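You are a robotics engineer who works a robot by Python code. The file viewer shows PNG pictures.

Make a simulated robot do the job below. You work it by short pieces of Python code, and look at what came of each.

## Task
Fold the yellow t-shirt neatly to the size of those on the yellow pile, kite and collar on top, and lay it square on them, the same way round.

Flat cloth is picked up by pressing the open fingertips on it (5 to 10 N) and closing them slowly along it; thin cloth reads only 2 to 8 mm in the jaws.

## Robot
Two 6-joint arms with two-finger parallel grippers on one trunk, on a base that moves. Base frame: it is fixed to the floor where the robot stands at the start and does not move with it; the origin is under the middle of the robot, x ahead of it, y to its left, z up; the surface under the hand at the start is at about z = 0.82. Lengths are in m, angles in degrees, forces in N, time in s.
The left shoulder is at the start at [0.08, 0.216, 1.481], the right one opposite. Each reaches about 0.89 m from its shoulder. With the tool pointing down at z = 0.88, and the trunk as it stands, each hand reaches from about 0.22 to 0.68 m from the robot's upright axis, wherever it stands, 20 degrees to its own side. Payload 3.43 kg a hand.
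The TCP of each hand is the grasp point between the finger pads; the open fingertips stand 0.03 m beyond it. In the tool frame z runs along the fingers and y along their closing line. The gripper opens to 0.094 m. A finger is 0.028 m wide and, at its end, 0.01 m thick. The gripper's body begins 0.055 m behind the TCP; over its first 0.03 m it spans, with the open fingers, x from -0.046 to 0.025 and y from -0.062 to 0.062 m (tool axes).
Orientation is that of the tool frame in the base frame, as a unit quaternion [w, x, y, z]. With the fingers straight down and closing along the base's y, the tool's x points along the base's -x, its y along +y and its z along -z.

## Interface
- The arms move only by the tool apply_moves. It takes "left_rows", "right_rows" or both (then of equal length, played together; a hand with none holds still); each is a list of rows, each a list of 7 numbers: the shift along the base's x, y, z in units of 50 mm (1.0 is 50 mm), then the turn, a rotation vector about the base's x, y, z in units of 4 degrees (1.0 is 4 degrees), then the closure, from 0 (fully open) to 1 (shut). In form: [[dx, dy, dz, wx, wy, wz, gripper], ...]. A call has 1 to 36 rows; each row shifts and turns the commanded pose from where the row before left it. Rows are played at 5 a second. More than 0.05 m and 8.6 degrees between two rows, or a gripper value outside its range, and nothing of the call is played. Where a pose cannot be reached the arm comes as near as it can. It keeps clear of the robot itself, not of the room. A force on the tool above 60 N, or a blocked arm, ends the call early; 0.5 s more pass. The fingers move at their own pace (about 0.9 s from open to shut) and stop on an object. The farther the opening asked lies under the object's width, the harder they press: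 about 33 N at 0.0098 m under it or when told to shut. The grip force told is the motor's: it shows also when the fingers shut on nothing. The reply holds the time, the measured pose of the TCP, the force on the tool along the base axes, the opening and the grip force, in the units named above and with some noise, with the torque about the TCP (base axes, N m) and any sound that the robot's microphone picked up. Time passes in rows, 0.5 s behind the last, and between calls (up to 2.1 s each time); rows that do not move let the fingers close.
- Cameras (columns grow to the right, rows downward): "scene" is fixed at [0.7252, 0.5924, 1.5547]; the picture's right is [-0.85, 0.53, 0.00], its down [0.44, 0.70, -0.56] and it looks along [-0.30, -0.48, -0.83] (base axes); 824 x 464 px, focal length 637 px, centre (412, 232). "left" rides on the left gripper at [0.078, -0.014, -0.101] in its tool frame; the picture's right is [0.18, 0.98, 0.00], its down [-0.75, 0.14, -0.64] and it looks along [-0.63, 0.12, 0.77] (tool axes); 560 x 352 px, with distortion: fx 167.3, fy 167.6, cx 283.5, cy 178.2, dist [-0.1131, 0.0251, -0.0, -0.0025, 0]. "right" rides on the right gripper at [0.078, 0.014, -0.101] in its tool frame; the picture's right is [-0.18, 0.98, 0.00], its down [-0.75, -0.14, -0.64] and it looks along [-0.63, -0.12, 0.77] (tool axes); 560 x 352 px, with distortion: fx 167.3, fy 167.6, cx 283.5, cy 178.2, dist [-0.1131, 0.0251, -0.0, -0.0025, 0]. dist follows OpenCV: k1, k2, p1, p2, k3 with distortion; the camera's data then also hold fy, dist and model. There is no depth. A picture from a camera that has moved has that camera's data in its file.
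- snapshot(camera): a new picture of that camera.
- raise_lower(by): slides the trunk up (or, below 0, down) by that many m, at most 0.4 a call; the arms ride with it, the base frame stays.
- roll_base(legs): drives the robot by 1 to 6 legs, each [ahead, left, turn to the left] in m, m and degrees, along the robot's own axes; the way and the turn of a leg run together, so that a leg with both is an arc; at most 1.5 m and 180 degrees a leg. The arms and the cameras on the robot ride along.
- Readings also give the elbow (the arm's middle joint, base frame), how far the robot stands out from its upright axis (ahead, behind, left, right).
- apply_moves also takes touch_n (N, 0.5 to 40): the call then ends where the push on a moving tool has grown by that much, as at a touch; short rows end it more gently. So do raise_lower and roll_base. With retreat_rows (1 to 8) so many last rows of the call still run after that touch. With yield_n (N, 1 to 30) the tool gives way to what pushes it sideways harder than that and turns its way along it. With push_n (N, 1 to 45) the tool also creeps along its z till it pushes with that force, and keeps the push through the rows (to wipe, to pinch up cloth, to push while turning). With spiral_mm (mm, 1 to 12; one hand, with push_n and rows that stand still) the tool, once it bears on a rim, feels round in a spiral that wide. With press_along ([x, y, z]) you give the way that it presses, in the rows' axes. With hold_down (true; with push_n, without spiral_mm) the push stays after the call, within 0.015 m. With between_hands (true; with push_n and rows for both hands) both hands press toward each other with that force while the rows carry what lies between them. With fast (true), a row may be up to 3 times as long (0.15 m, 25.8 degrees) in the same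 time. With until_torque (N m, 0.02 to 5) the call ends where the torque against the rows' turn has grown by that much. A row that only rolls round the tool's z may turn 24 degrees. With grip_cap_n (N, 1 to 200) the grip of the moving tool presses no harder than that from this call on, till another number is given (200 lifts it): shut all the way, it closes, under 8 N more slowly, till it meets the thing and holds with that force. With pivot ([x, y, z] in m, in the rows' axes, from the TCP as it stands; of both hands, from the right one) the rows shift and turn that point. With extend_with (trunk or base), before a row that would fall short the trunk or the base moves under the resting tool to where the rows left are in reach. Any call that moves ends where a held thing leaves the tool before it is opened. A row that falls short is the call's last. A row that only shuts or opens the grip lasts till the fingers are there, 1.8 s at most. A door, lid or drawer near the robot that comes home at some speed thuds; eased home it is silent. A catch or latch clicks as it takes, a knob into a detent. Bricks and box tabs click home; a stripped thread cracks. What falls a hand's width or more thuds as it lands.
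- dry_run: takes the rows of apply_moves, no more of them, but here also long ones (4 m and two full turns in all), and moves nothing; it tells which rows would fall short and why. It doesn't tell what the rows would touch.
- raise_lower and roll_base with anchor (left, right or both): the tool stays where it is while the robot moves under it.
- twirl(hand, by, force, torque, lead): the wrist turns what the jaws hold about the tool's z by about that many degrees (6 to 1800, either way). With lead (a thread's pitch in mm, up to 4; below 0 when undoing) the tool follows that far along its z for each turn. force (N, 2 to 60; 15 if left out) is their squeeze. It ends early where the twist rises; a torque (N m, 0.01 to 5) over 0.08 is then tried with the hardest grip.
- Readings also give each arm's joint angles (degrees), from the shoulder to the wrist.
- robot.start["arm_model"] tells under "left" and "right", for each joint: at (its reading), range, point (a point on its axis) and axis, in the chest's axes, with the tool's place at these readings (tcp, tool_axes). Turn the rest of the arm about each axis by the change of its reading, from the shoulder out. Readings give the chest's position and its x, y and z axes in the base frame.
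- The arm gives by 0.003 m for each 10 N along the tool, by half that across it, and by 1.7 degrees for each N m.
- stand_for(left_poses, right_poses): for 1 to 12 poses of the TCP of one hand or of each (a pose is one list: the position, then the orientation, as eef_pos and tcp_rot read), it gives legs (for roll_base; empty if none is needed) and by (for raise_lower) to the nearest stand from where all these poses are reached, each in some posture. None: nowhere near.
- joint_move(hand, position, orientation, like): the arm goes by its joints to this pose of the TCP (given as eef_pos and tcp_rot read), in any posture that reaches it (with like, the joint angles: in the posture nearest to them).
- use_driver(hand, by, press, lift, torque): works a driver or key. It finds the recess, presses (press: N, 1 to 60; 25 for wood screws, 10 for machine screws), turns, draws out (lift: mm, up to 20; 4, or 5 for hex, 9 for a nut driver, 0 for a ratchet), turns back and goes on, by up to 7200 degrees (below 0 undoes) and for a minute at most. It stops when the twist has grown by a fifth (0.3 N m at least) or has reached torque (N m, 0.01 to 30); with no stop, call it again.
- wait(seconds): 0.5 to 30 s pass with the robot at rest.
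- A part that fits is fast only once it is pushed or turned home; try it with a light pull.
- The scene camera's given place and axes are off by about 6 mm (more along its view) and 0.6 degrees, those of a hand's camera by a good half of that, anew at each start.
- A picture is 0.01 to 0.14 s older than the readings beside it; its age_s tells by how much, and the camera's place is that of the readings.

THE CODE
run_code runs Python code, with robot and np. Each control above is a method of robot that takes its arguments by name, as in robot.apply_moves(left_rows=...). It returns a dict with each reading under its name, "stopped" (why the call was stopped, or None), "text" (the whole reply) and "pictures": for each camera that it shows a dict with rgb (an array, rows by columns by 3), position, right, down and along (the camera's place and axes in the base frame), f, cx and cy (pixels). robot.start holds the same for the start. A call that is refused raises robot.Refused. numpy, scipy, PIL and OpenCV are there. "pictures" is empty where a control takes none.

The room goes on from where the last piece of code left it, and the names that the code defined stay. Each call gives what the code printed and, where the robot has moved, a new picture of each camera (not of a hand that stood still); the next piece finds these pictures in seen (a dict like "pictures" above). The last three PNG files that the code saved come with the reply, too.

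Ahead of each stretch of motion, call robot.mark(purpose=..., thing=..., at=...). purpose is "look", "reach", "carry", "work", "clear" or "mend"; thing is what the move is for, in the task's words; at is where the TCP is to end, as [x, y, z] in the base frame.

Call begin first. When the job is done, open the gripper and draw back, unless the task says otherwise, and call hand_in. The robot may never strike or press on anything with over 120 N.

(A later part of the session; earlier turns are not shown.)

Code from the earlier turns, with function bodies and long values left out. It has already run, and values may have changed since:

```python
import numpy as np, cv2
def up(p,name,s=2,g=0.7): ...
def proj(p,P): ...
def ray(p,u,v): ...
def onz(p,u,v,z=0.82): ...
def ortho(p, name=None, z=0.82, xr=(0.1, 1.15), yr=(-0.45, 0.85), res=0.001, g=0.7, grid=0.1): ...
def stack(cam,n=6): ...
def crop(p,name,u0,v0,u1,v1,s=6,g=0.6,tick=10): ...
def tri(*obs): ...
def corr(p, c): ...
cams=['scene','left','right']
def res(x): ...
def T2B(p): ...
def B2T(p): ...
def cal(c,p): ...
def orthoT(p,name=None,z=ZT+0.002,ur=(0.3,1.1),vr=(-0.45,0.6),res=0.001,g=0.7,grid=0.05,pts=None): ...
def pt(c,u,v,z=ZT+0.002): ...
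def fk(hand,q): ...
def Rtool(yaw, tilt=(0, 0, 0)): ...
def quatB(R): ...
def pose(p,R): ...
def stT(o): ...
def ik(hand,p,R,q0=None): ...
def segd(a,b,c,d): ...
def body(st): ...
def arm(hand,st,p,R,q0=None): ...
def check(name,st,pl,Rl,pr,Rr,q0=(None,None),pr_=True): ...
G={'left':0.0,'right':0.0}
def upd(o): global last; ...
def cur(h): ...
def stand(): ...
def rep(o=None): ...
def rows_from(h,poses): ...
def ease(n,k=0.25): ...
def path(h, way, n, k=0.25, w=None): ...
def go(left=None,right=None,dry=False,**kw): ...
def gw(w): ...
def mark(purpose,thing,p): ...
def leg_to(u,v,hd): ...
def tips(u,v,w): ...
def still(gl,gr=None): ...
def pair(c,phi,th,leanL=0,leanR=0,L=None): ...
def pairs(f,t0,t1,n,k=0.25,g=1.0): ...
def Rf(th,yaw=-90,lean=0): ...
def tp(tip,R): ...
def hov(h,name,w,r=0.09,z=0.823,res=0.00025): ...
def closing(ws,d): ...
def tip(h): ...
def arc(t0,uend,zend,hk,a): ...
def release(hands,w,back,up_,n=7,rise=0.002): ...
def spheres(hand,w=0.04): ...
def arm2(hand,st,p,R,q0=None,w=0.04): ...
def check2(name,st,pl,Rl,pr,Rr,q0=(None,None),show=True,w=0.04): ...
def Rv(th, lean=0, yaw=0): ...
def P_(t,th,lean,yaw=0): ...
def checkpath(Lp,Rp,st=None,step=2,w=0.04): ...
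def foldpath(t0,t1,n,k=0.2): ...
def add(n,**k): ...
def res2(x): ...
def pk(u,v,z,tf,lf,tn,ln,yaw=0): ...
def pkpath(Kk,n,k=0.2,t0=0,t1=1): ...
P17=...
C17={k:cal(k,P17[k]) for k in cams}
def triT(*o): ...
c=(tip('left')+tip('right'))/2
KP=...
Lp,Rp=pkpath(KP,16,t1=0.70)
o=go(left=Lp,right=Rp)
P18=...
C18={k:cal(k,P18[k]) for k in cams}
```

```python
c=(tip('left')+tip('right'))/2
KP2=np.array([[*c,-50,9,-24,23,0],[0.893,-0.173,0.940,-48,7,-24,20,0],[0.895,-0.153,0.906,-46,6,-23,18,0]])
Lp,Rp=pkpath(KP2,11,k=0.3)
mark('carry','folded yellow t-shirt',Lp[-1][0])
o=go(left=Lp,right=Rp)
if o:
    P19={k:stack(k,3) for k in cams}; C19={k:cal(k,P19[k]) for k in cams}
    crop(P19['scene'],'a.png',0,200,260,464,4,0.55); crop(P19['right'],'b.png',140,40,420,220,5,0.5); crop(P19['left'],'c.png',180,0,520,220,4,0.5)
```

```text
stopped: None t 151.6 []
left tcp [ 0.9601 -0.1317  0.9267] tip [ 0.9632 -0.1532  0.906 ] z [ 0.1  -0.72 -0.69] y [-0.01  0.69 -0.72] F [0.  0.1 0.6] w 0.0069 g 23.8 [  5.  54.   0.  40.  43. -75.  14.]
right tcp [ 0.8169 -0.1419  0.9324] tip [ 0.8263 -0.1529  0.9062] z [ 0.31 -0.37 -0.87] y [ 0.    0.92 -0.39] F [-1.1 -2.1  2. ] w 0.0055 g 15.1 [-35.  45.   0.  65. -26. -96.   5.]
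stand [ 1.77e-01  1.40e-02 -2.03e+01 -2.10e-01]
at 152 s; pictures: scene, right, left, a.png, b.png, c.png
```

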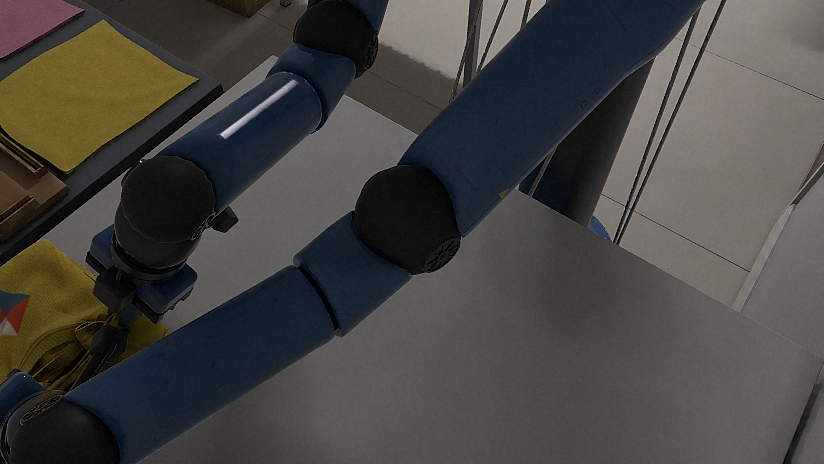

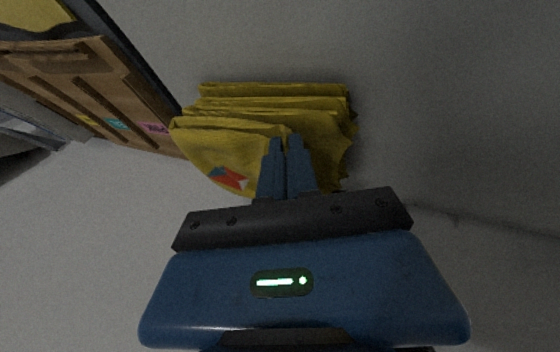

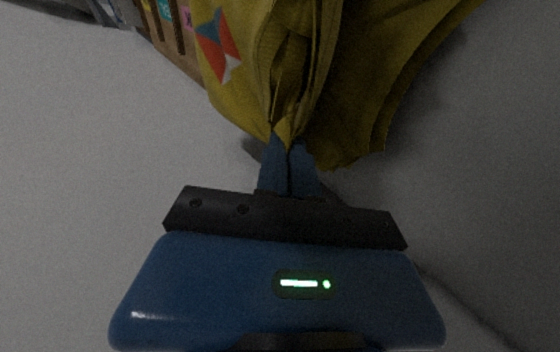

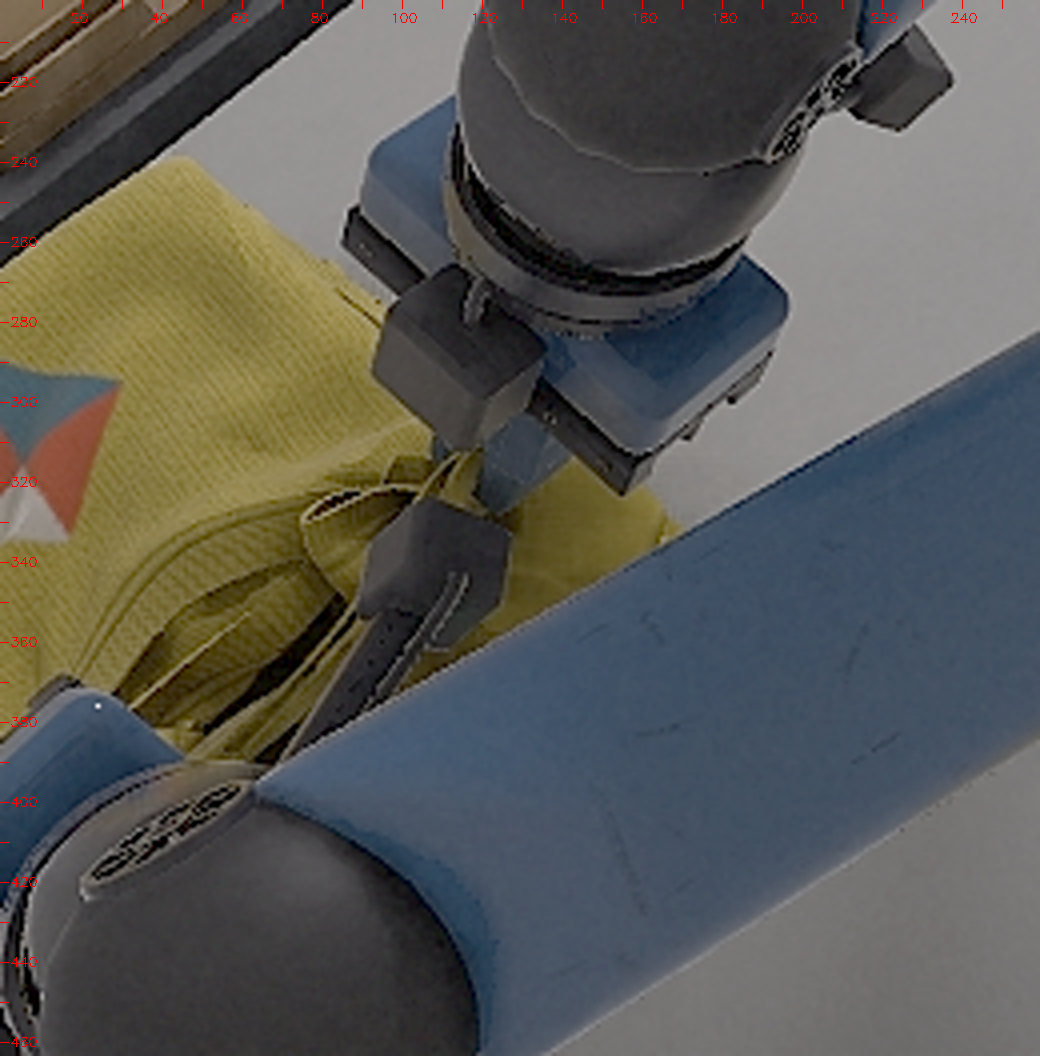

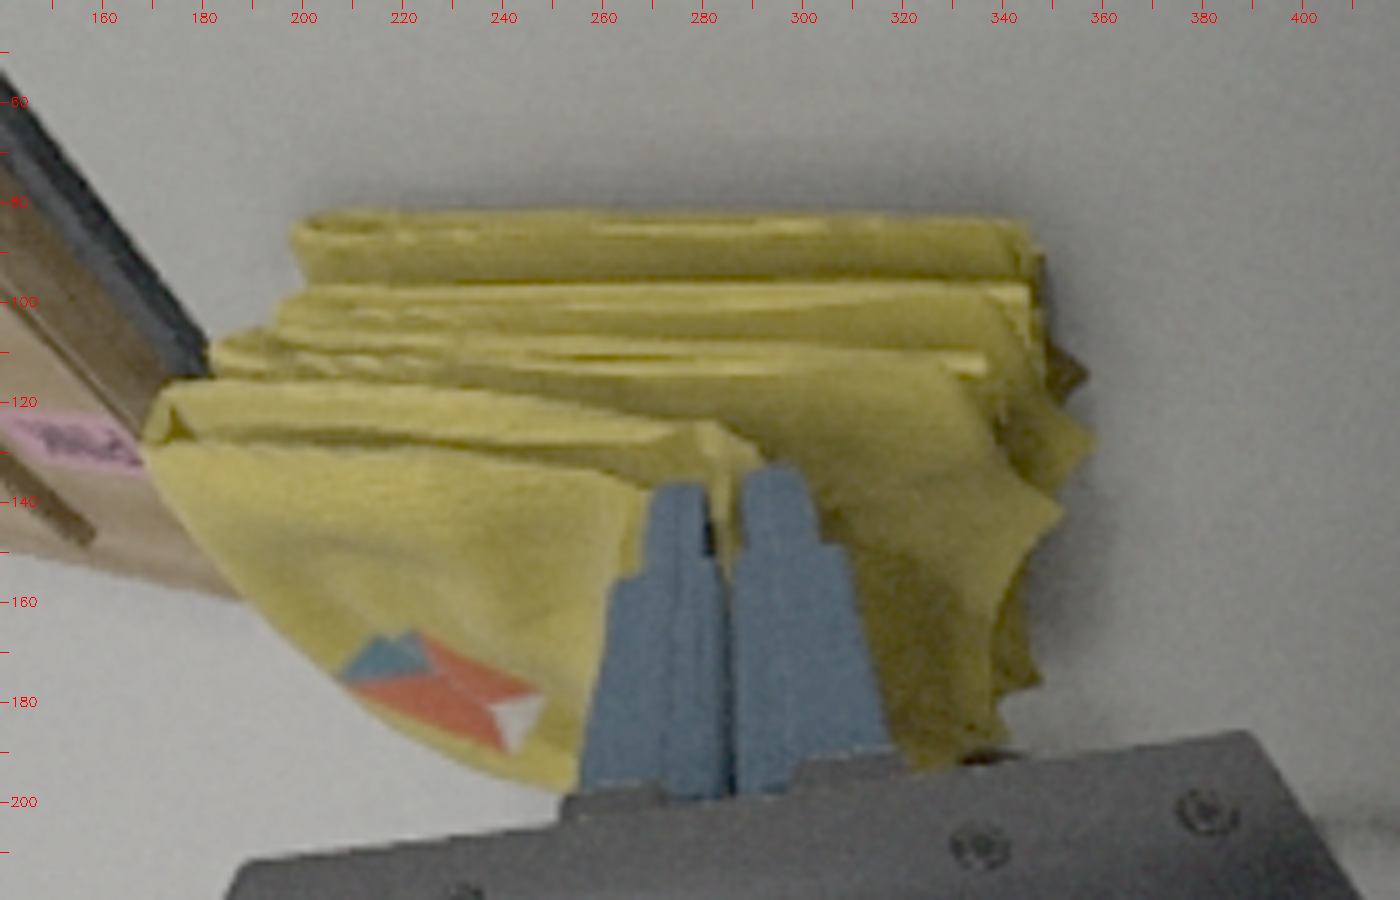

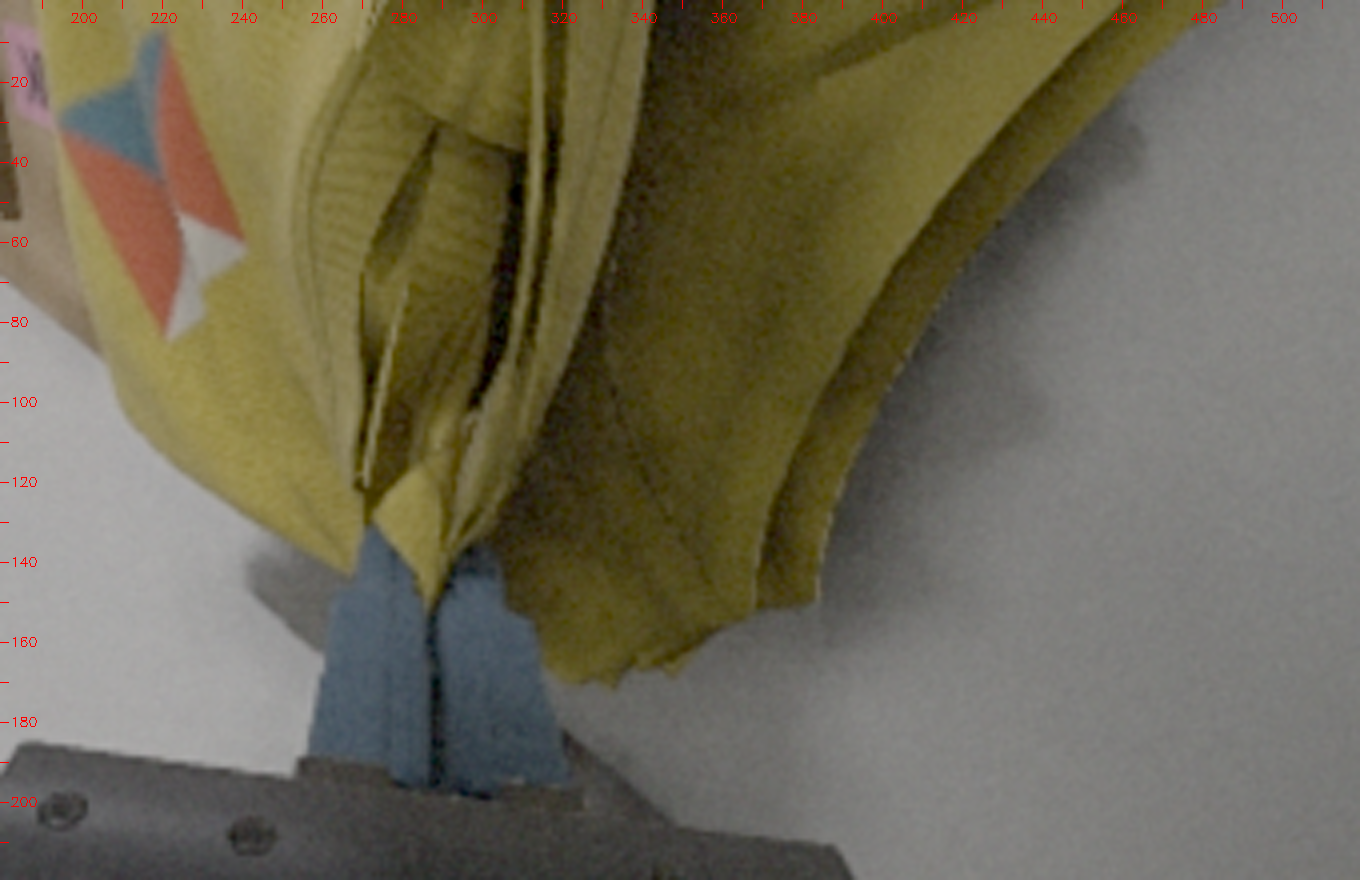

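```python
print('near fold top',triT((C19['scene'],44,239),(C19['right'],168,128)))
print('kite',triT((C19['scene'],5.5,316),(C19['right'],237,180),(C19['left'],221.5,49)))
print('kite near',triT((C19['scene'],30,294.5),(C19['right'],222,165.5),(C19['left'],219,6)))
print('kite tail',triT((C19['right'],207,175.5),(C19['left'],193,29)))
print('edge', pt(C19['scene'],0,266,0.893),pt(C19['scene'],20,252,0.893))
orthoT(C19['scene'],'a.png',z=0.893,ur=(0.76,1.02),vr=(-0.36,-0.04),res=0.0003,grid=0.02);
```

```text
near fold top (array([ 0.8178, -0.3081,  0.904 ]), [0.0003, 0.0003])
kite (array([ 0.9067, -0.2439,  0.9137]), [0.0017, 0.0026, 0.0011])
kite near (array([ 0.8747, -0.2513,  0.9108]), [0.0013, 0.0007, 0.0017])
kite tail (array([ 0.8981, -0.2895,  0.9213]), [0.0011, 0.0011])
edge [ 0.8717 -0.3277  0.893 ] [ 0.8456 -0.3256  0.893 ]
at 152 s; pictures: a.png
```

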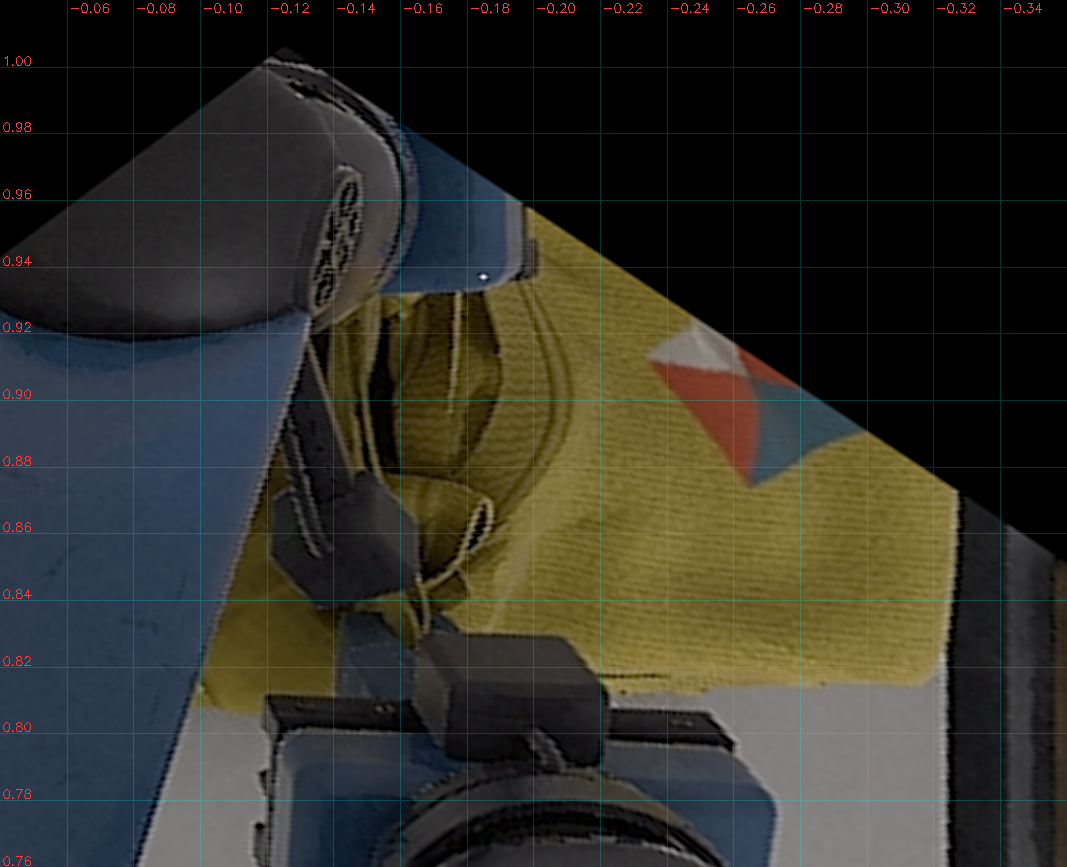

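```python
c=(tip('left')+tip('right'))/2
KP3=np.array([[*c,-46,6,-23,18,0],[0.8925,-0.145,0.903,-40,6,-16,19,0]])
Lp,Rp=pkpath(KP3,5,k=0.4); checkpath(Lp,Rp,step=4,w=0.036)
mark('carry','folded yellow t-shirt',Lp[-1][0])
o=go(left=Lp,right=Rp)
if o and o['stopped'] is None:
    mark('clear','folded yellow t-shirt',cur('left')[0])
    o=upd(robot.apply_moves(left_rows=still([gw(0.034)]),right_rows=still([gw(0.038)]))); G['left']=gw(0.034); G['right']=gw(0.038); rep(o)
    P20={k:stack(k,3) for k in cams}; C20={k:cal(k,P20[k]) for k in cams}
    crop(P20['scene'],'a.png',0,200,260,464,4,0.55); crop(P20['right'],'b.png',140,40,420,220,5,0.5); crop(P20['left'],'c.png',180,0,520,220,4,0.5)
```

```text
0        eL 0.000 eR 0.000 gap 0.014 body 0.058 zmin 0.920 umax 1.004 [  4.  55.  38.  43. -75.  13.] [-35.  45.  64. -25. -95.   5.]
4        eL 0.000 eR 0.000 gap 0.016 body 0.059 zmin 0.927 umax 1.001 [  4.  55.  40.  37. -77.  16.] [-33.  44.  68. -19. -95.   6.]
stopped: None t 153.0 []
left tcp [ 0.9584 -0.1262  0.9256] tip [ 0.9614 -0.1455  0.9028] z [ 0.1  -0.64 -0.76] y [ 0.01  0.77 -0.64] F [ 0.7 -1.9 -0.6] w 0.0069 g 24.4 [  4.  54.   0.  42.  37. -78.  16.]
right tcp [ 0.8141 -0.1371  0.9304] tip [ 0.8237 -0.1449  0.903 ] z [ 0.32 -0.26 -0.91] y [-0.    0.96 -0.27] F [-0.9 -1.6  1.2] w 0.0055 g 15.2 [-34.  44.   0.  68. -19. -96.   6.]
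stand [ 1.77e-01  1.40e-02 -2.03e+01 -2.10e-01]
stopped: None t 154.2 []
left tcp [ 0.9586 -0.1262  0.9253] tip [ 0.9615 -0.1453  0.9024] z [ 0.1  -0.64 -0.76] y [ 0.01  0.77 -0.64] F [ 1.2  0.4 -1.9] w 0.034 g 0.1 [  4.  54.   0.  41.  36. -78.  16.]
right tcp [ 0.8143 -0.1372  0.93  ] tip [ 0.8239 -0.145   0.9026] z [ 0.32 -0.26 -0.91] y [-0.    0.96 -0.27] F [-1.3 -1.   1. ] w 0.0384 g 0.1 [-34.  44.   0.  68. -19. -96.   6.]
stand [ 1.77e-01  1.40e-02 -2.03e+01 -2.10e-01]
at 154 s; pictures: scene, right, left, a.png, b.png, c.png
```

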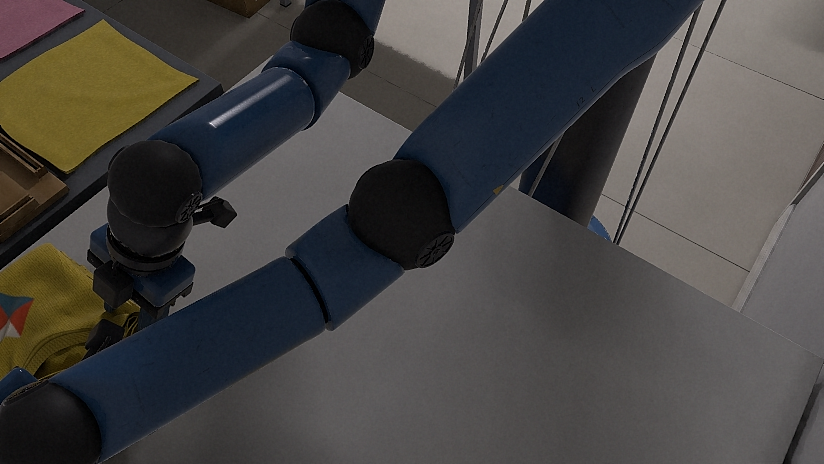

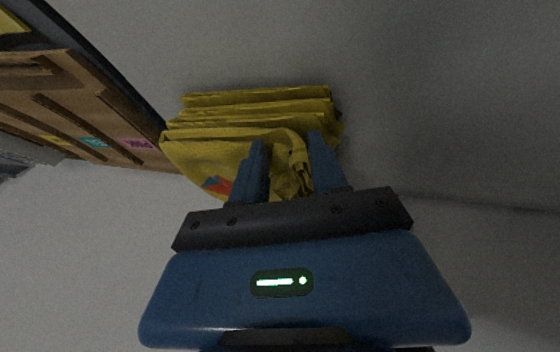

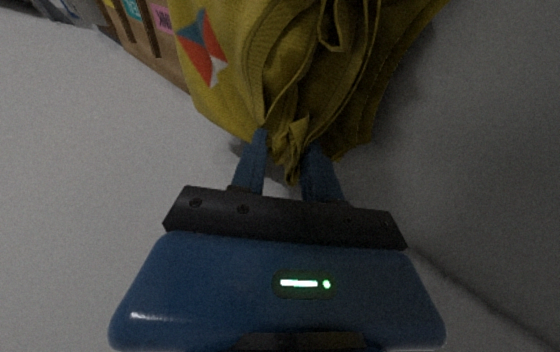

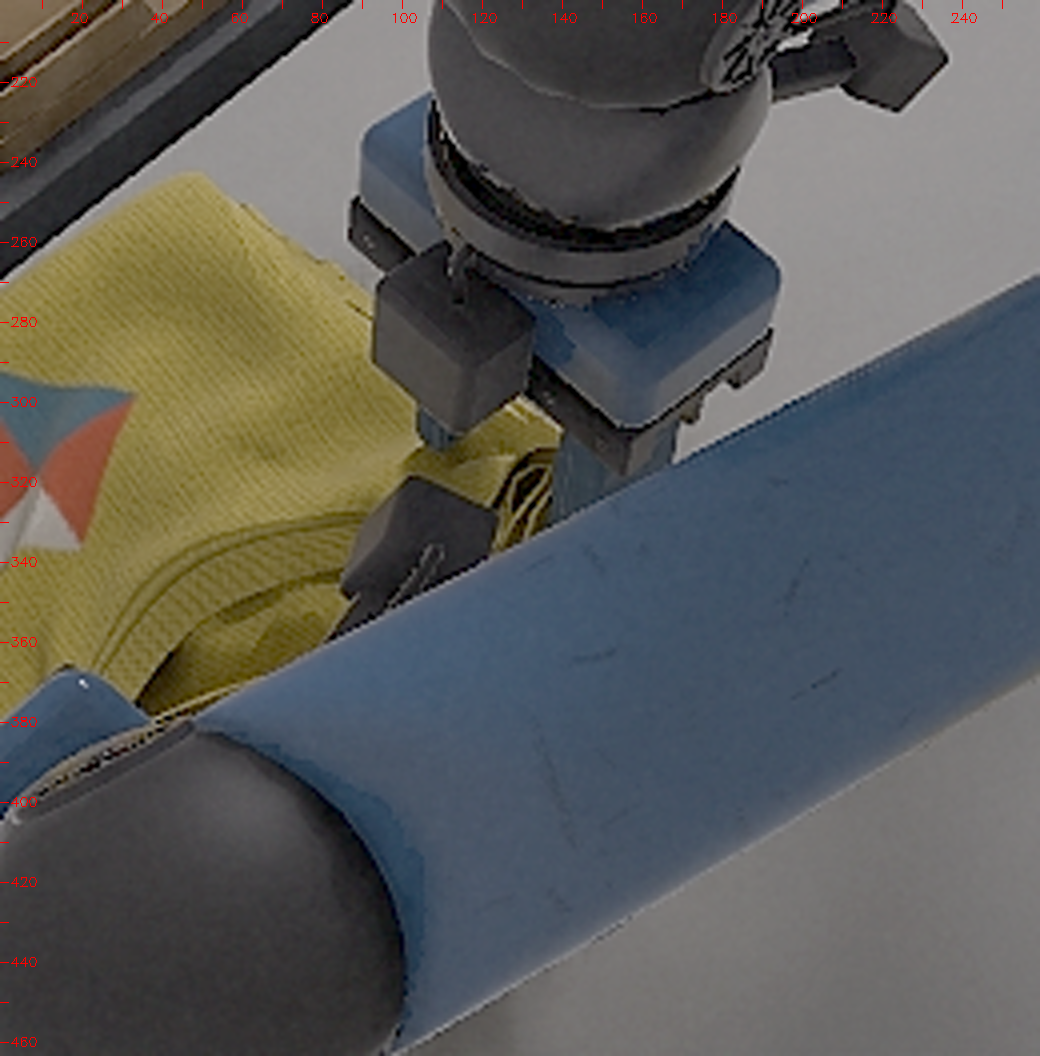

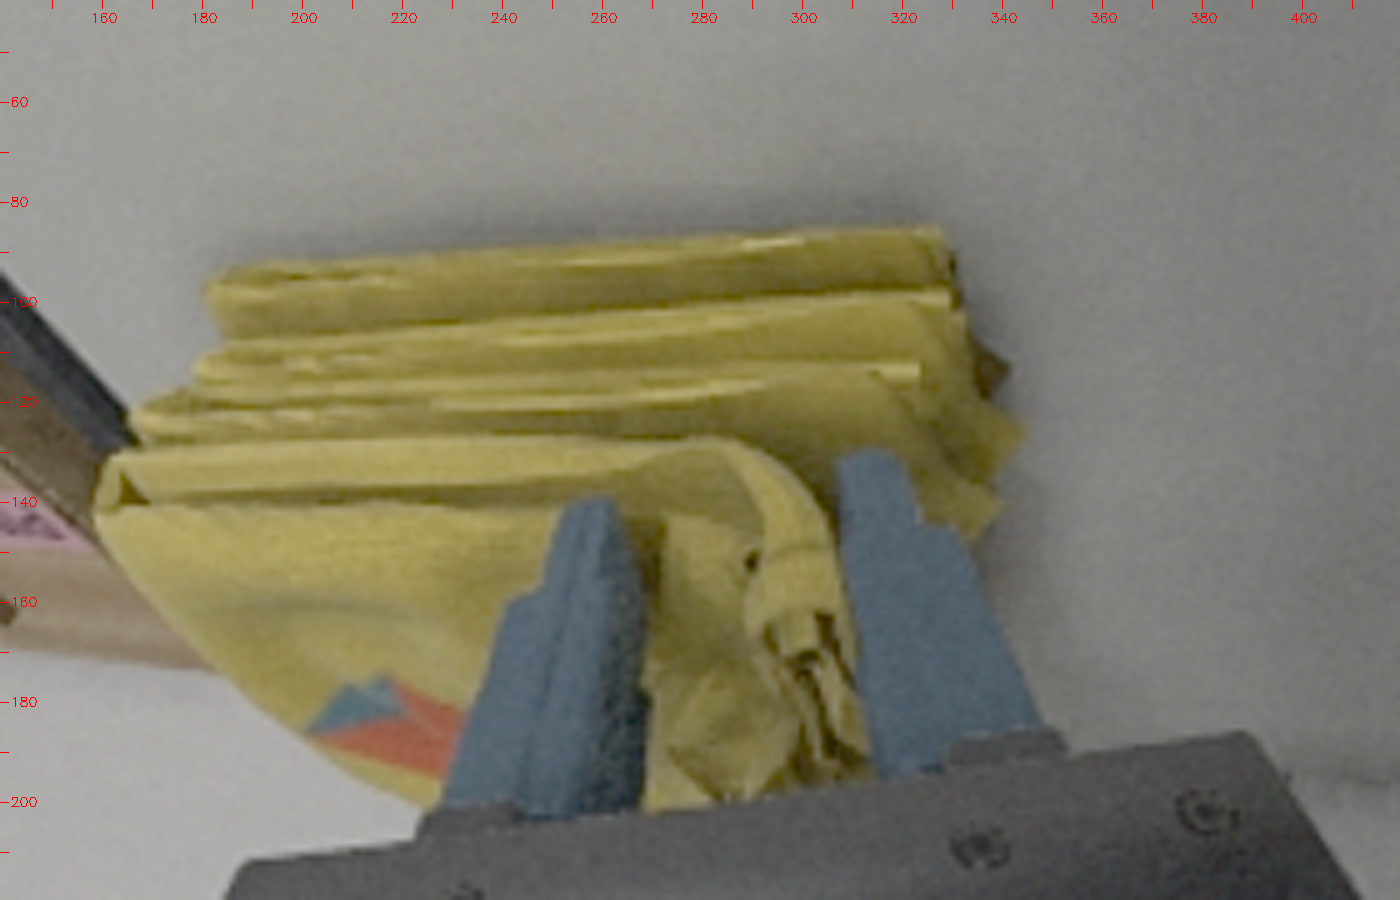

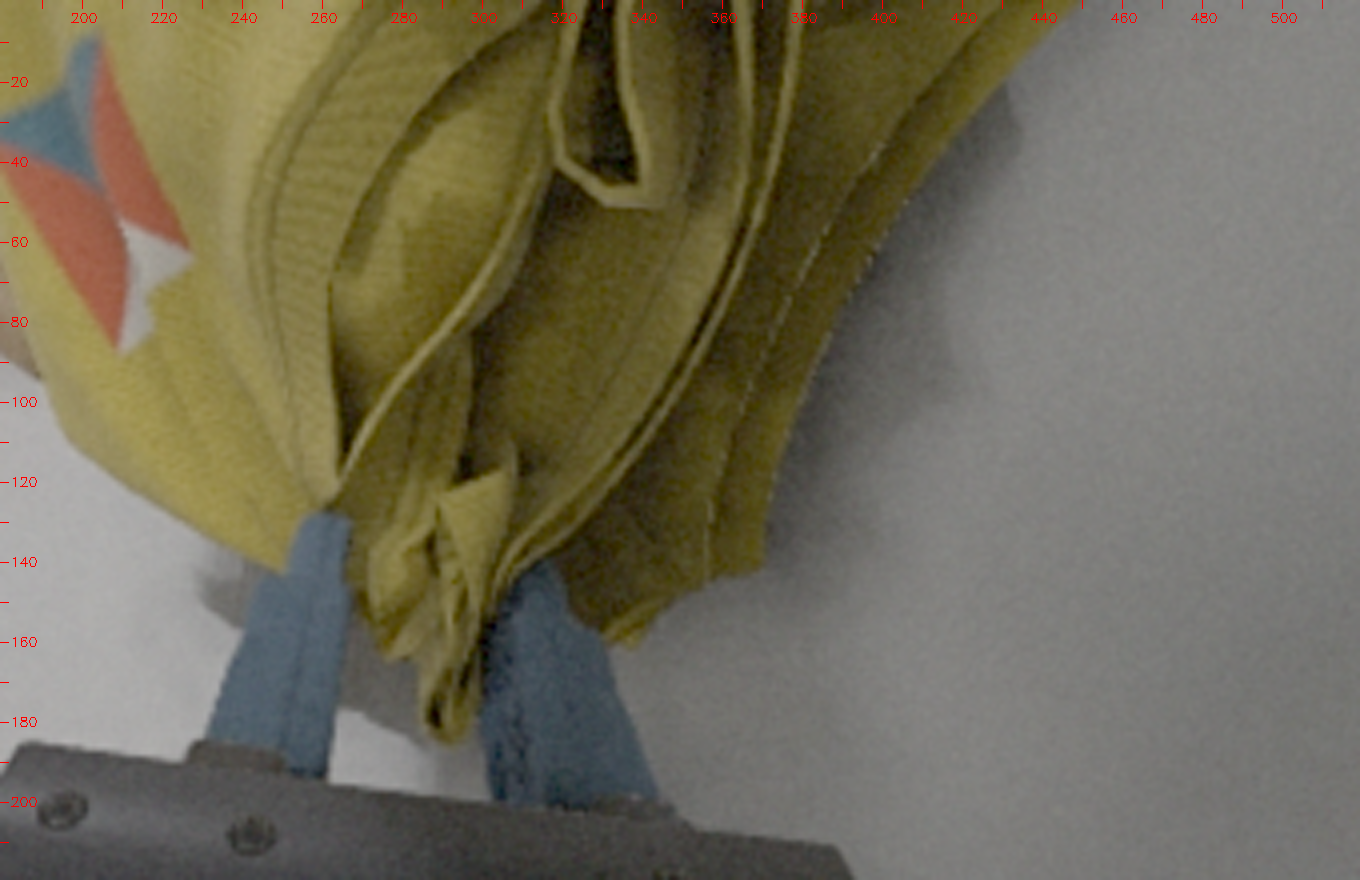

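```python
gL,gR=G['left'],G['right']
wl=[(*P_([0.961,-0.115,0.896],-31,6),gL),(*P_([0.960,-0.078,0.890],-22,6),gL),(*P_([0.958,-0.045,0.890],-18,7),gL),(*P_([0.90,0.02,0.95],-30,14),gL)]
wr=[(*P_([0.825,-0.115,0.898],-7,19),gR),(*P_([0.825,-0.078,0.895],3,20),gR),(*P_([0.823,-0.048,0.897],8,21),gR),(*P_([0.74,-0.07,0.965],0,28),gR)]
w=[0.04,0.045,0.035,0.05]
Lp=path('left',wl,17,w=w,k=0.2); Rp=path('right',wr,17,w=w,k=0.2)
checkpath(Lp,Rp,step=2,w=0.038)
mark('clear','folded yellow t-shirt',Lp[-1][0])
o=go(left=Lp,right=Rp)
if o:
    P21={k:stack(k,4) for k in cams}; C21={k:cal(k,P21[k]) for k in cams}
    crop(P21['scene'],'a.png',0,200,260,464,4,0.55); up(P21['right'],'b.png',3,0.5); up(P21['left'],'c.png',3,0.5)
```

```text
0        eL 0.000 eR 0.000 gap 0.017 body 0.059 zmin 0.927 umax 1.003 [  4.  55.  39.  36. -77.  16.] [-33.  44.  67. -19. -96.   6.]
2        eL 0.000 eR 0.000 gap 0.016 body 0.059 zmin 0.930 umax 1.002 [  4.  55.  40.  33. -79.  17.] [-33.  44.  68. -16. -95.   7.]
4        eL 0.000 eR 0.000 gap 0.015 body 0.059 zmin 0.935 umax 1.001 [  4.  55.  43.  27. -82.  18.] [-33.  44.  68. -10. -94.   9.]
6        eL 0.000 eR 0.000 gap 0.016 body 0.059 zmin 0.939 umax 1.001 [  4.  54.  44.  23. -85.  19.] [-33.  43.  69.  -5. -93.  11.]
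8        eL 0.000 eR 0.000 gap 0.016 body 0.059 zmin 0.943 umax 1.000 [  4.  54.  47.  18. -88.  19.] [-33.  43.  69.  -1. -92.  13.]
10       eL 0.000 eR 0.000 gap 0.015 body 0.058 zmin 0.947 umax 0.997 [  5.  52.  51.  16. -91.  18.] [-34.  42.  70.   2. -90.  16.]
12       eL 0.000 eR 0.000 gap 0.027 body 0.057 zmin 0.954 umax 0.979 [  9.  44.  66.  20. -95.  19.] [-36.  38.  80.  -2. -94.  16.]
14       eL 0.000 eR 0.000 gap 0.060 body 0.055 zmin 0.932 umax 0.942 [  13.   37.   84.   26. -102.   21.] [ -38.   33.   96.   -7. -103.   14.]
16       eL 0.000 eR 0.000 gap 0.077 body 0.054 zmin 0.926 umax 0.927 [  14.   35.   90.   28. -104.   22.] [ -38.   31.  102.   -9. -106.   13.]
stopped: None t 158.0 []
left tcp [0.8928 0.0348 0.9756] tip [0.9002 0.0202 0.9505] z [ 0.24 -0.49 -0.84] y [-0.    0.86 -0.5 ] F [-0.2  0.8 -2.2] w 0.034 g 0.1 [  15.   34.    0.   91.   28. -104.   22.]
right tcp [ 0.7254 -0.0701  0.992 ] tip [ 0.7396 -0.0701  0.9656] z [ 0.47 -0.   -0.88] y [-0.  1. -0.] F [-0.2 -1.9 -1.2] w 0.0384 g 0.0 [ -38.   31.    0.  103.   -9. -106.   13.]
stand [ 1.77e-01  1.40e-02 -2.03e+01 -2.10e-01]
at 158 s; pictures: scene, right, left, a.png, b.png, c.png
```

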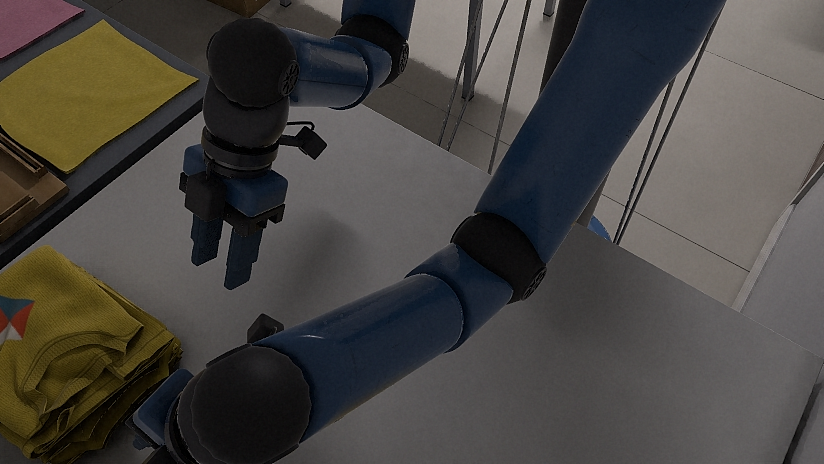

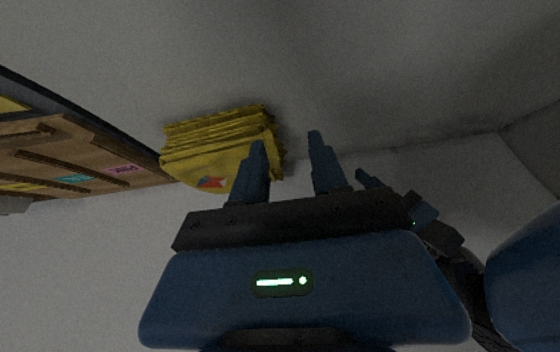

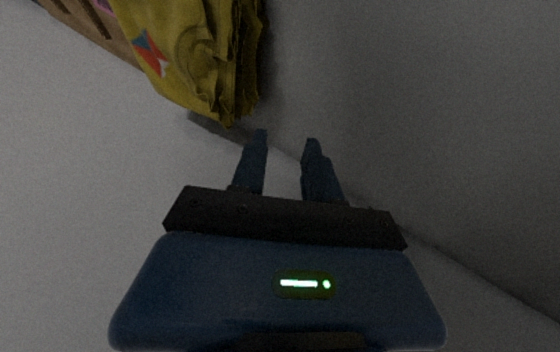

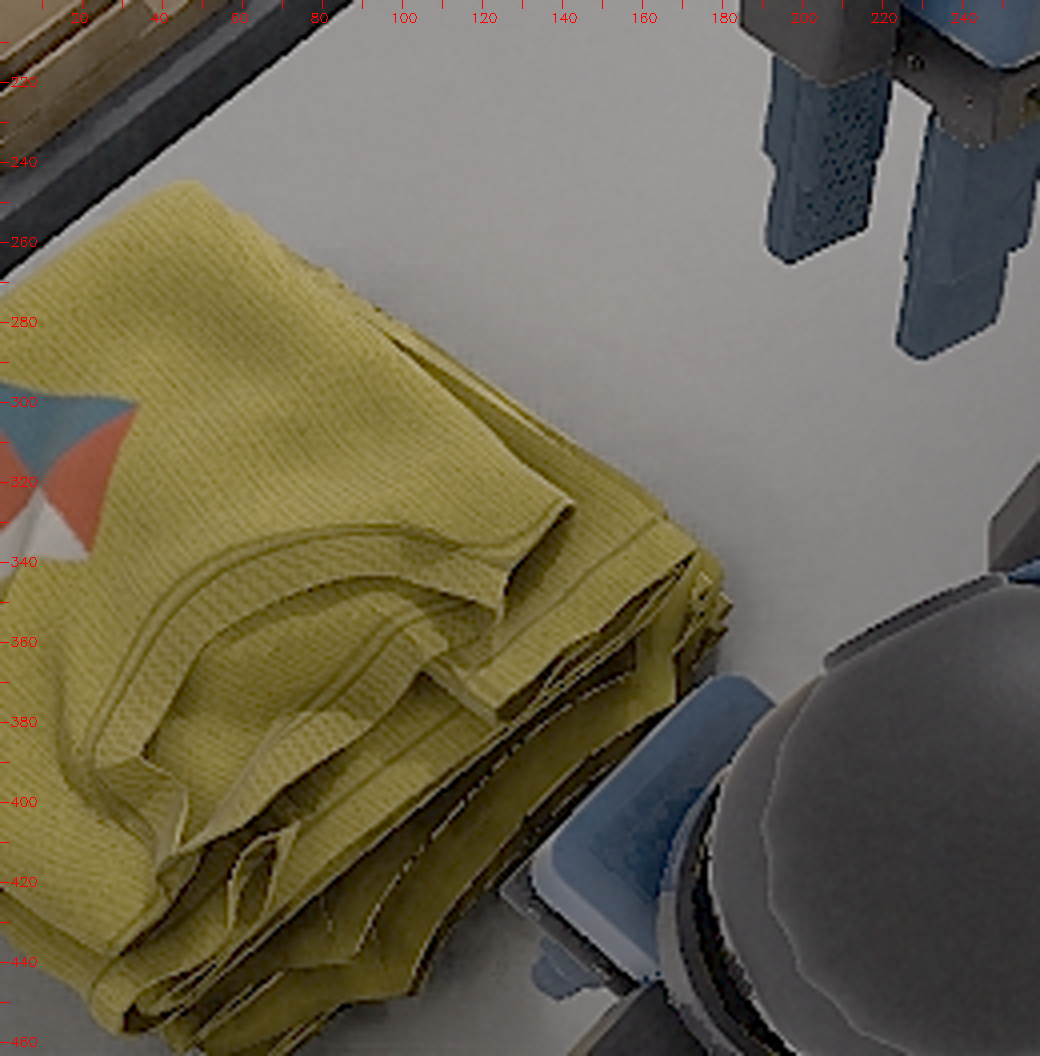

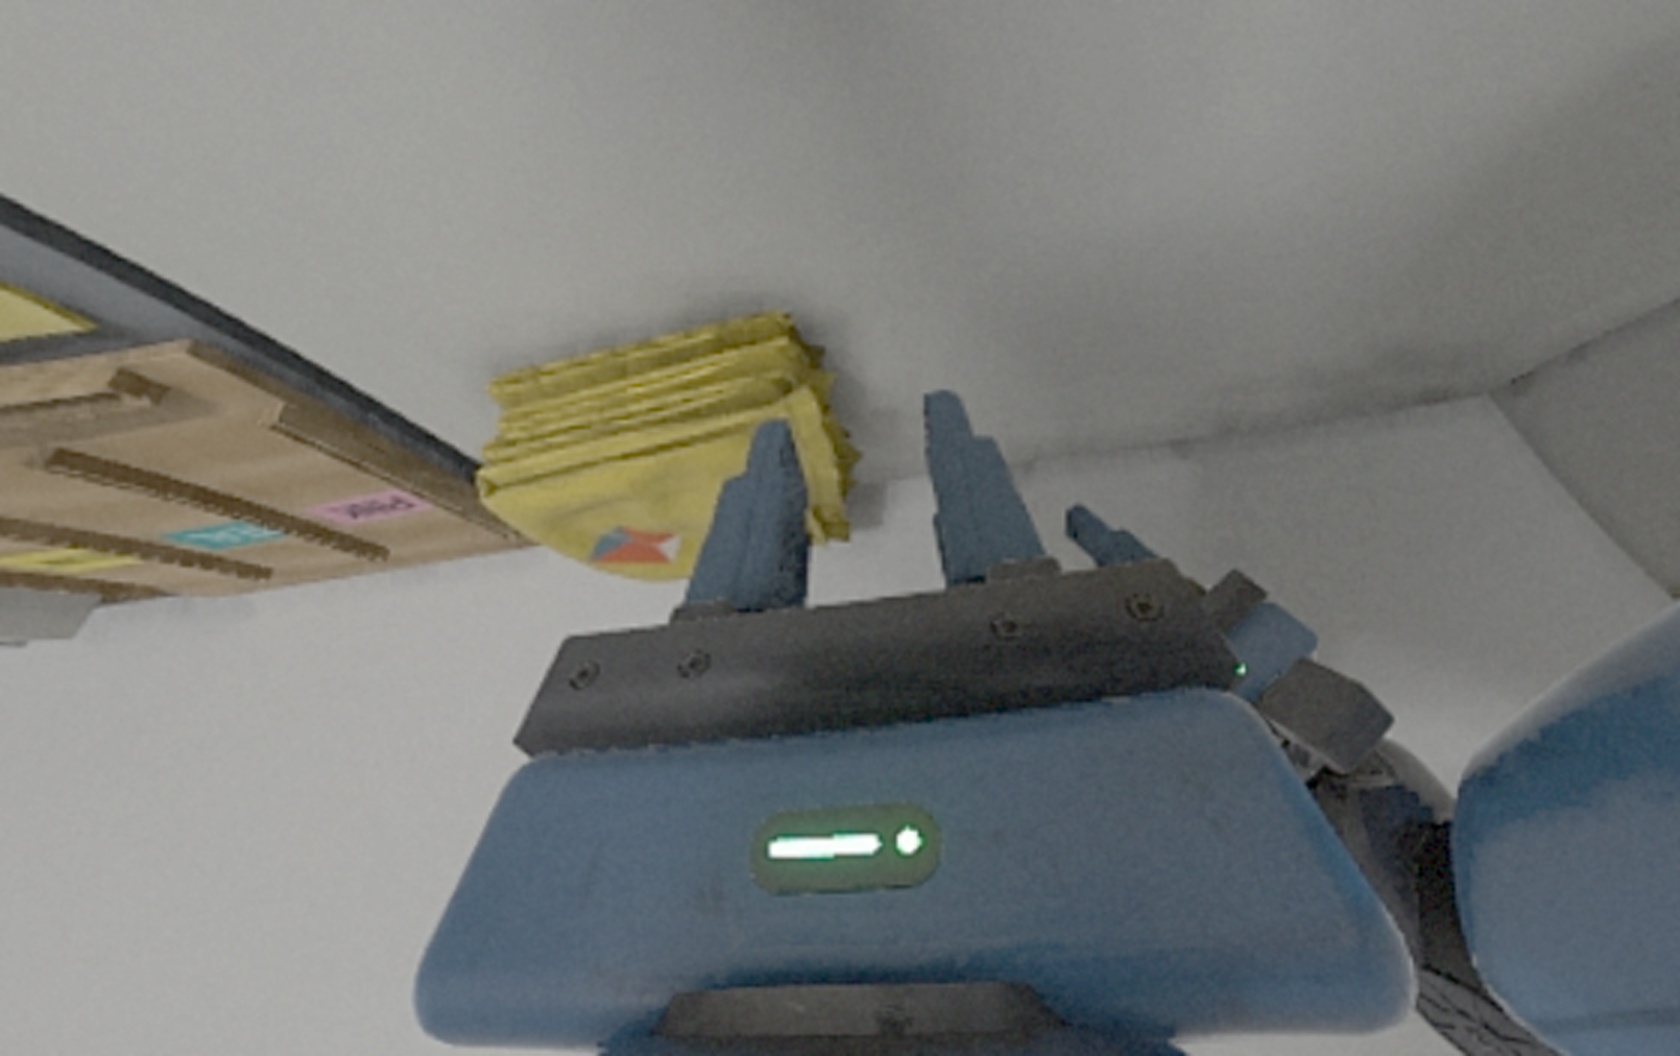

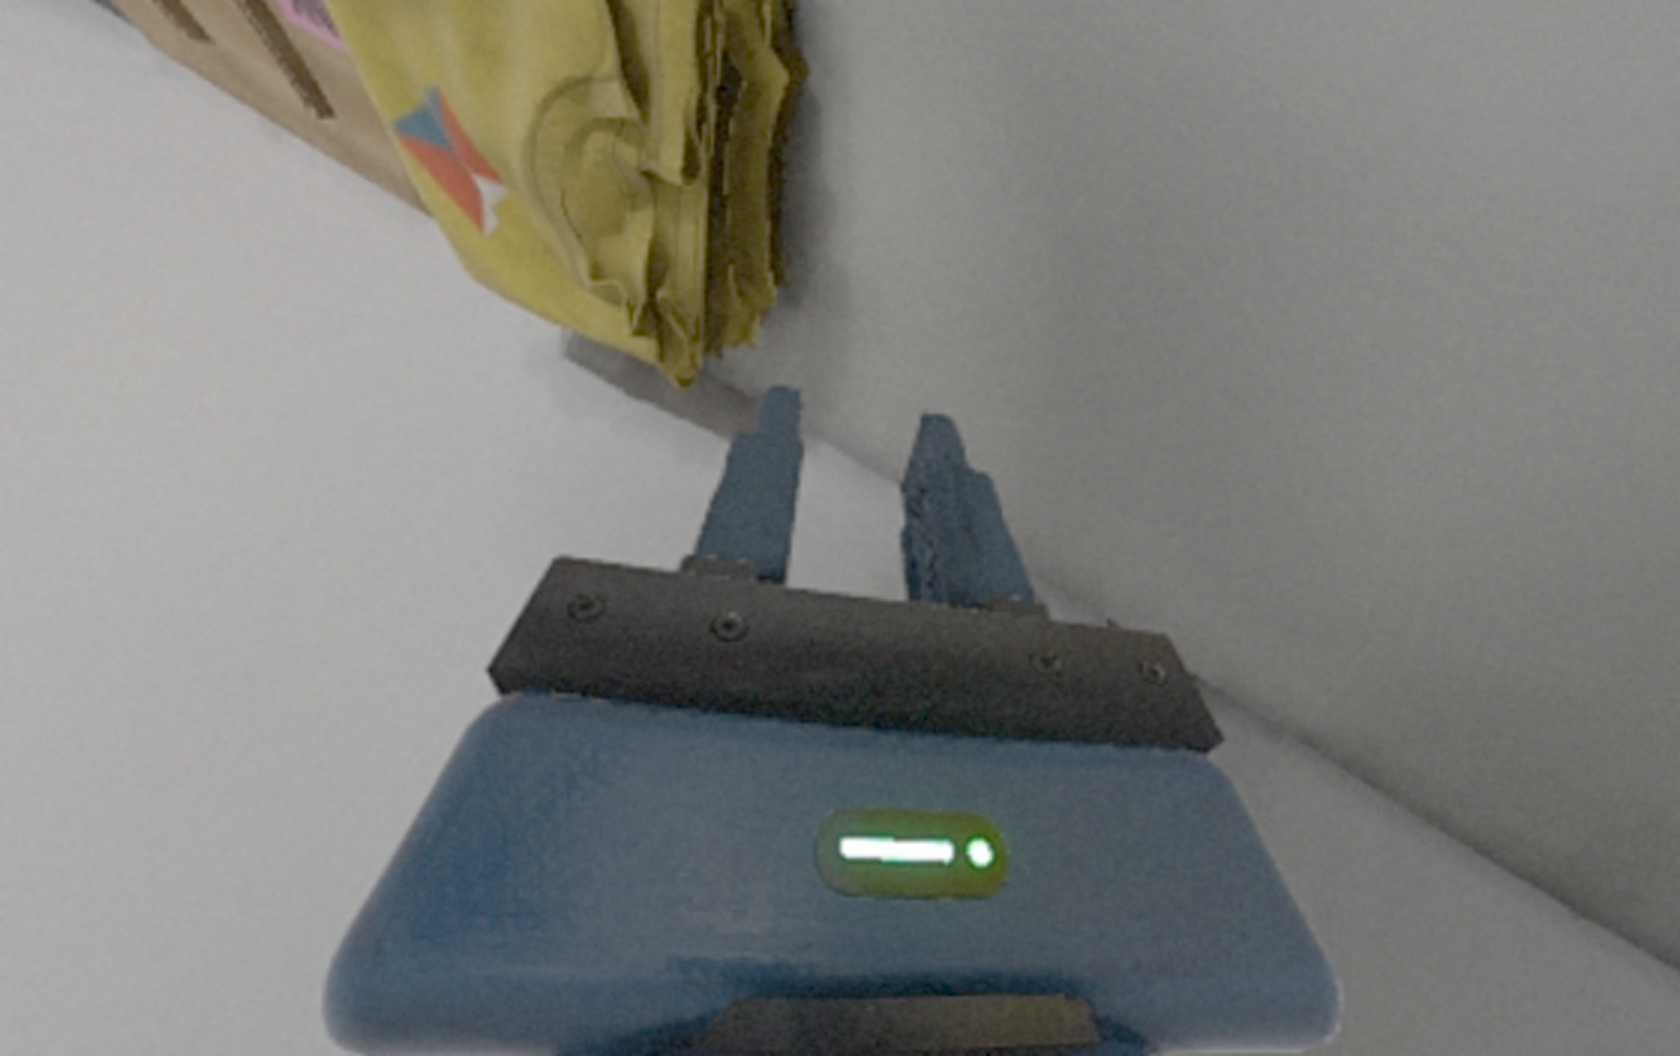

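```python
crop(P21['left'],'a.png',100,0,280,140,8,0.5); crop(P21['right'],'b.png',150,95,300,200,9,0.5)
orthoT(C21['scene'],'c.png',z=0.897,ur=(0.76,1.02),vr=(-0.36,-0.04),res=0.0003,grid=0.02);
```

```text
at 158 s; pictures: a.png, b.png, c.png
```

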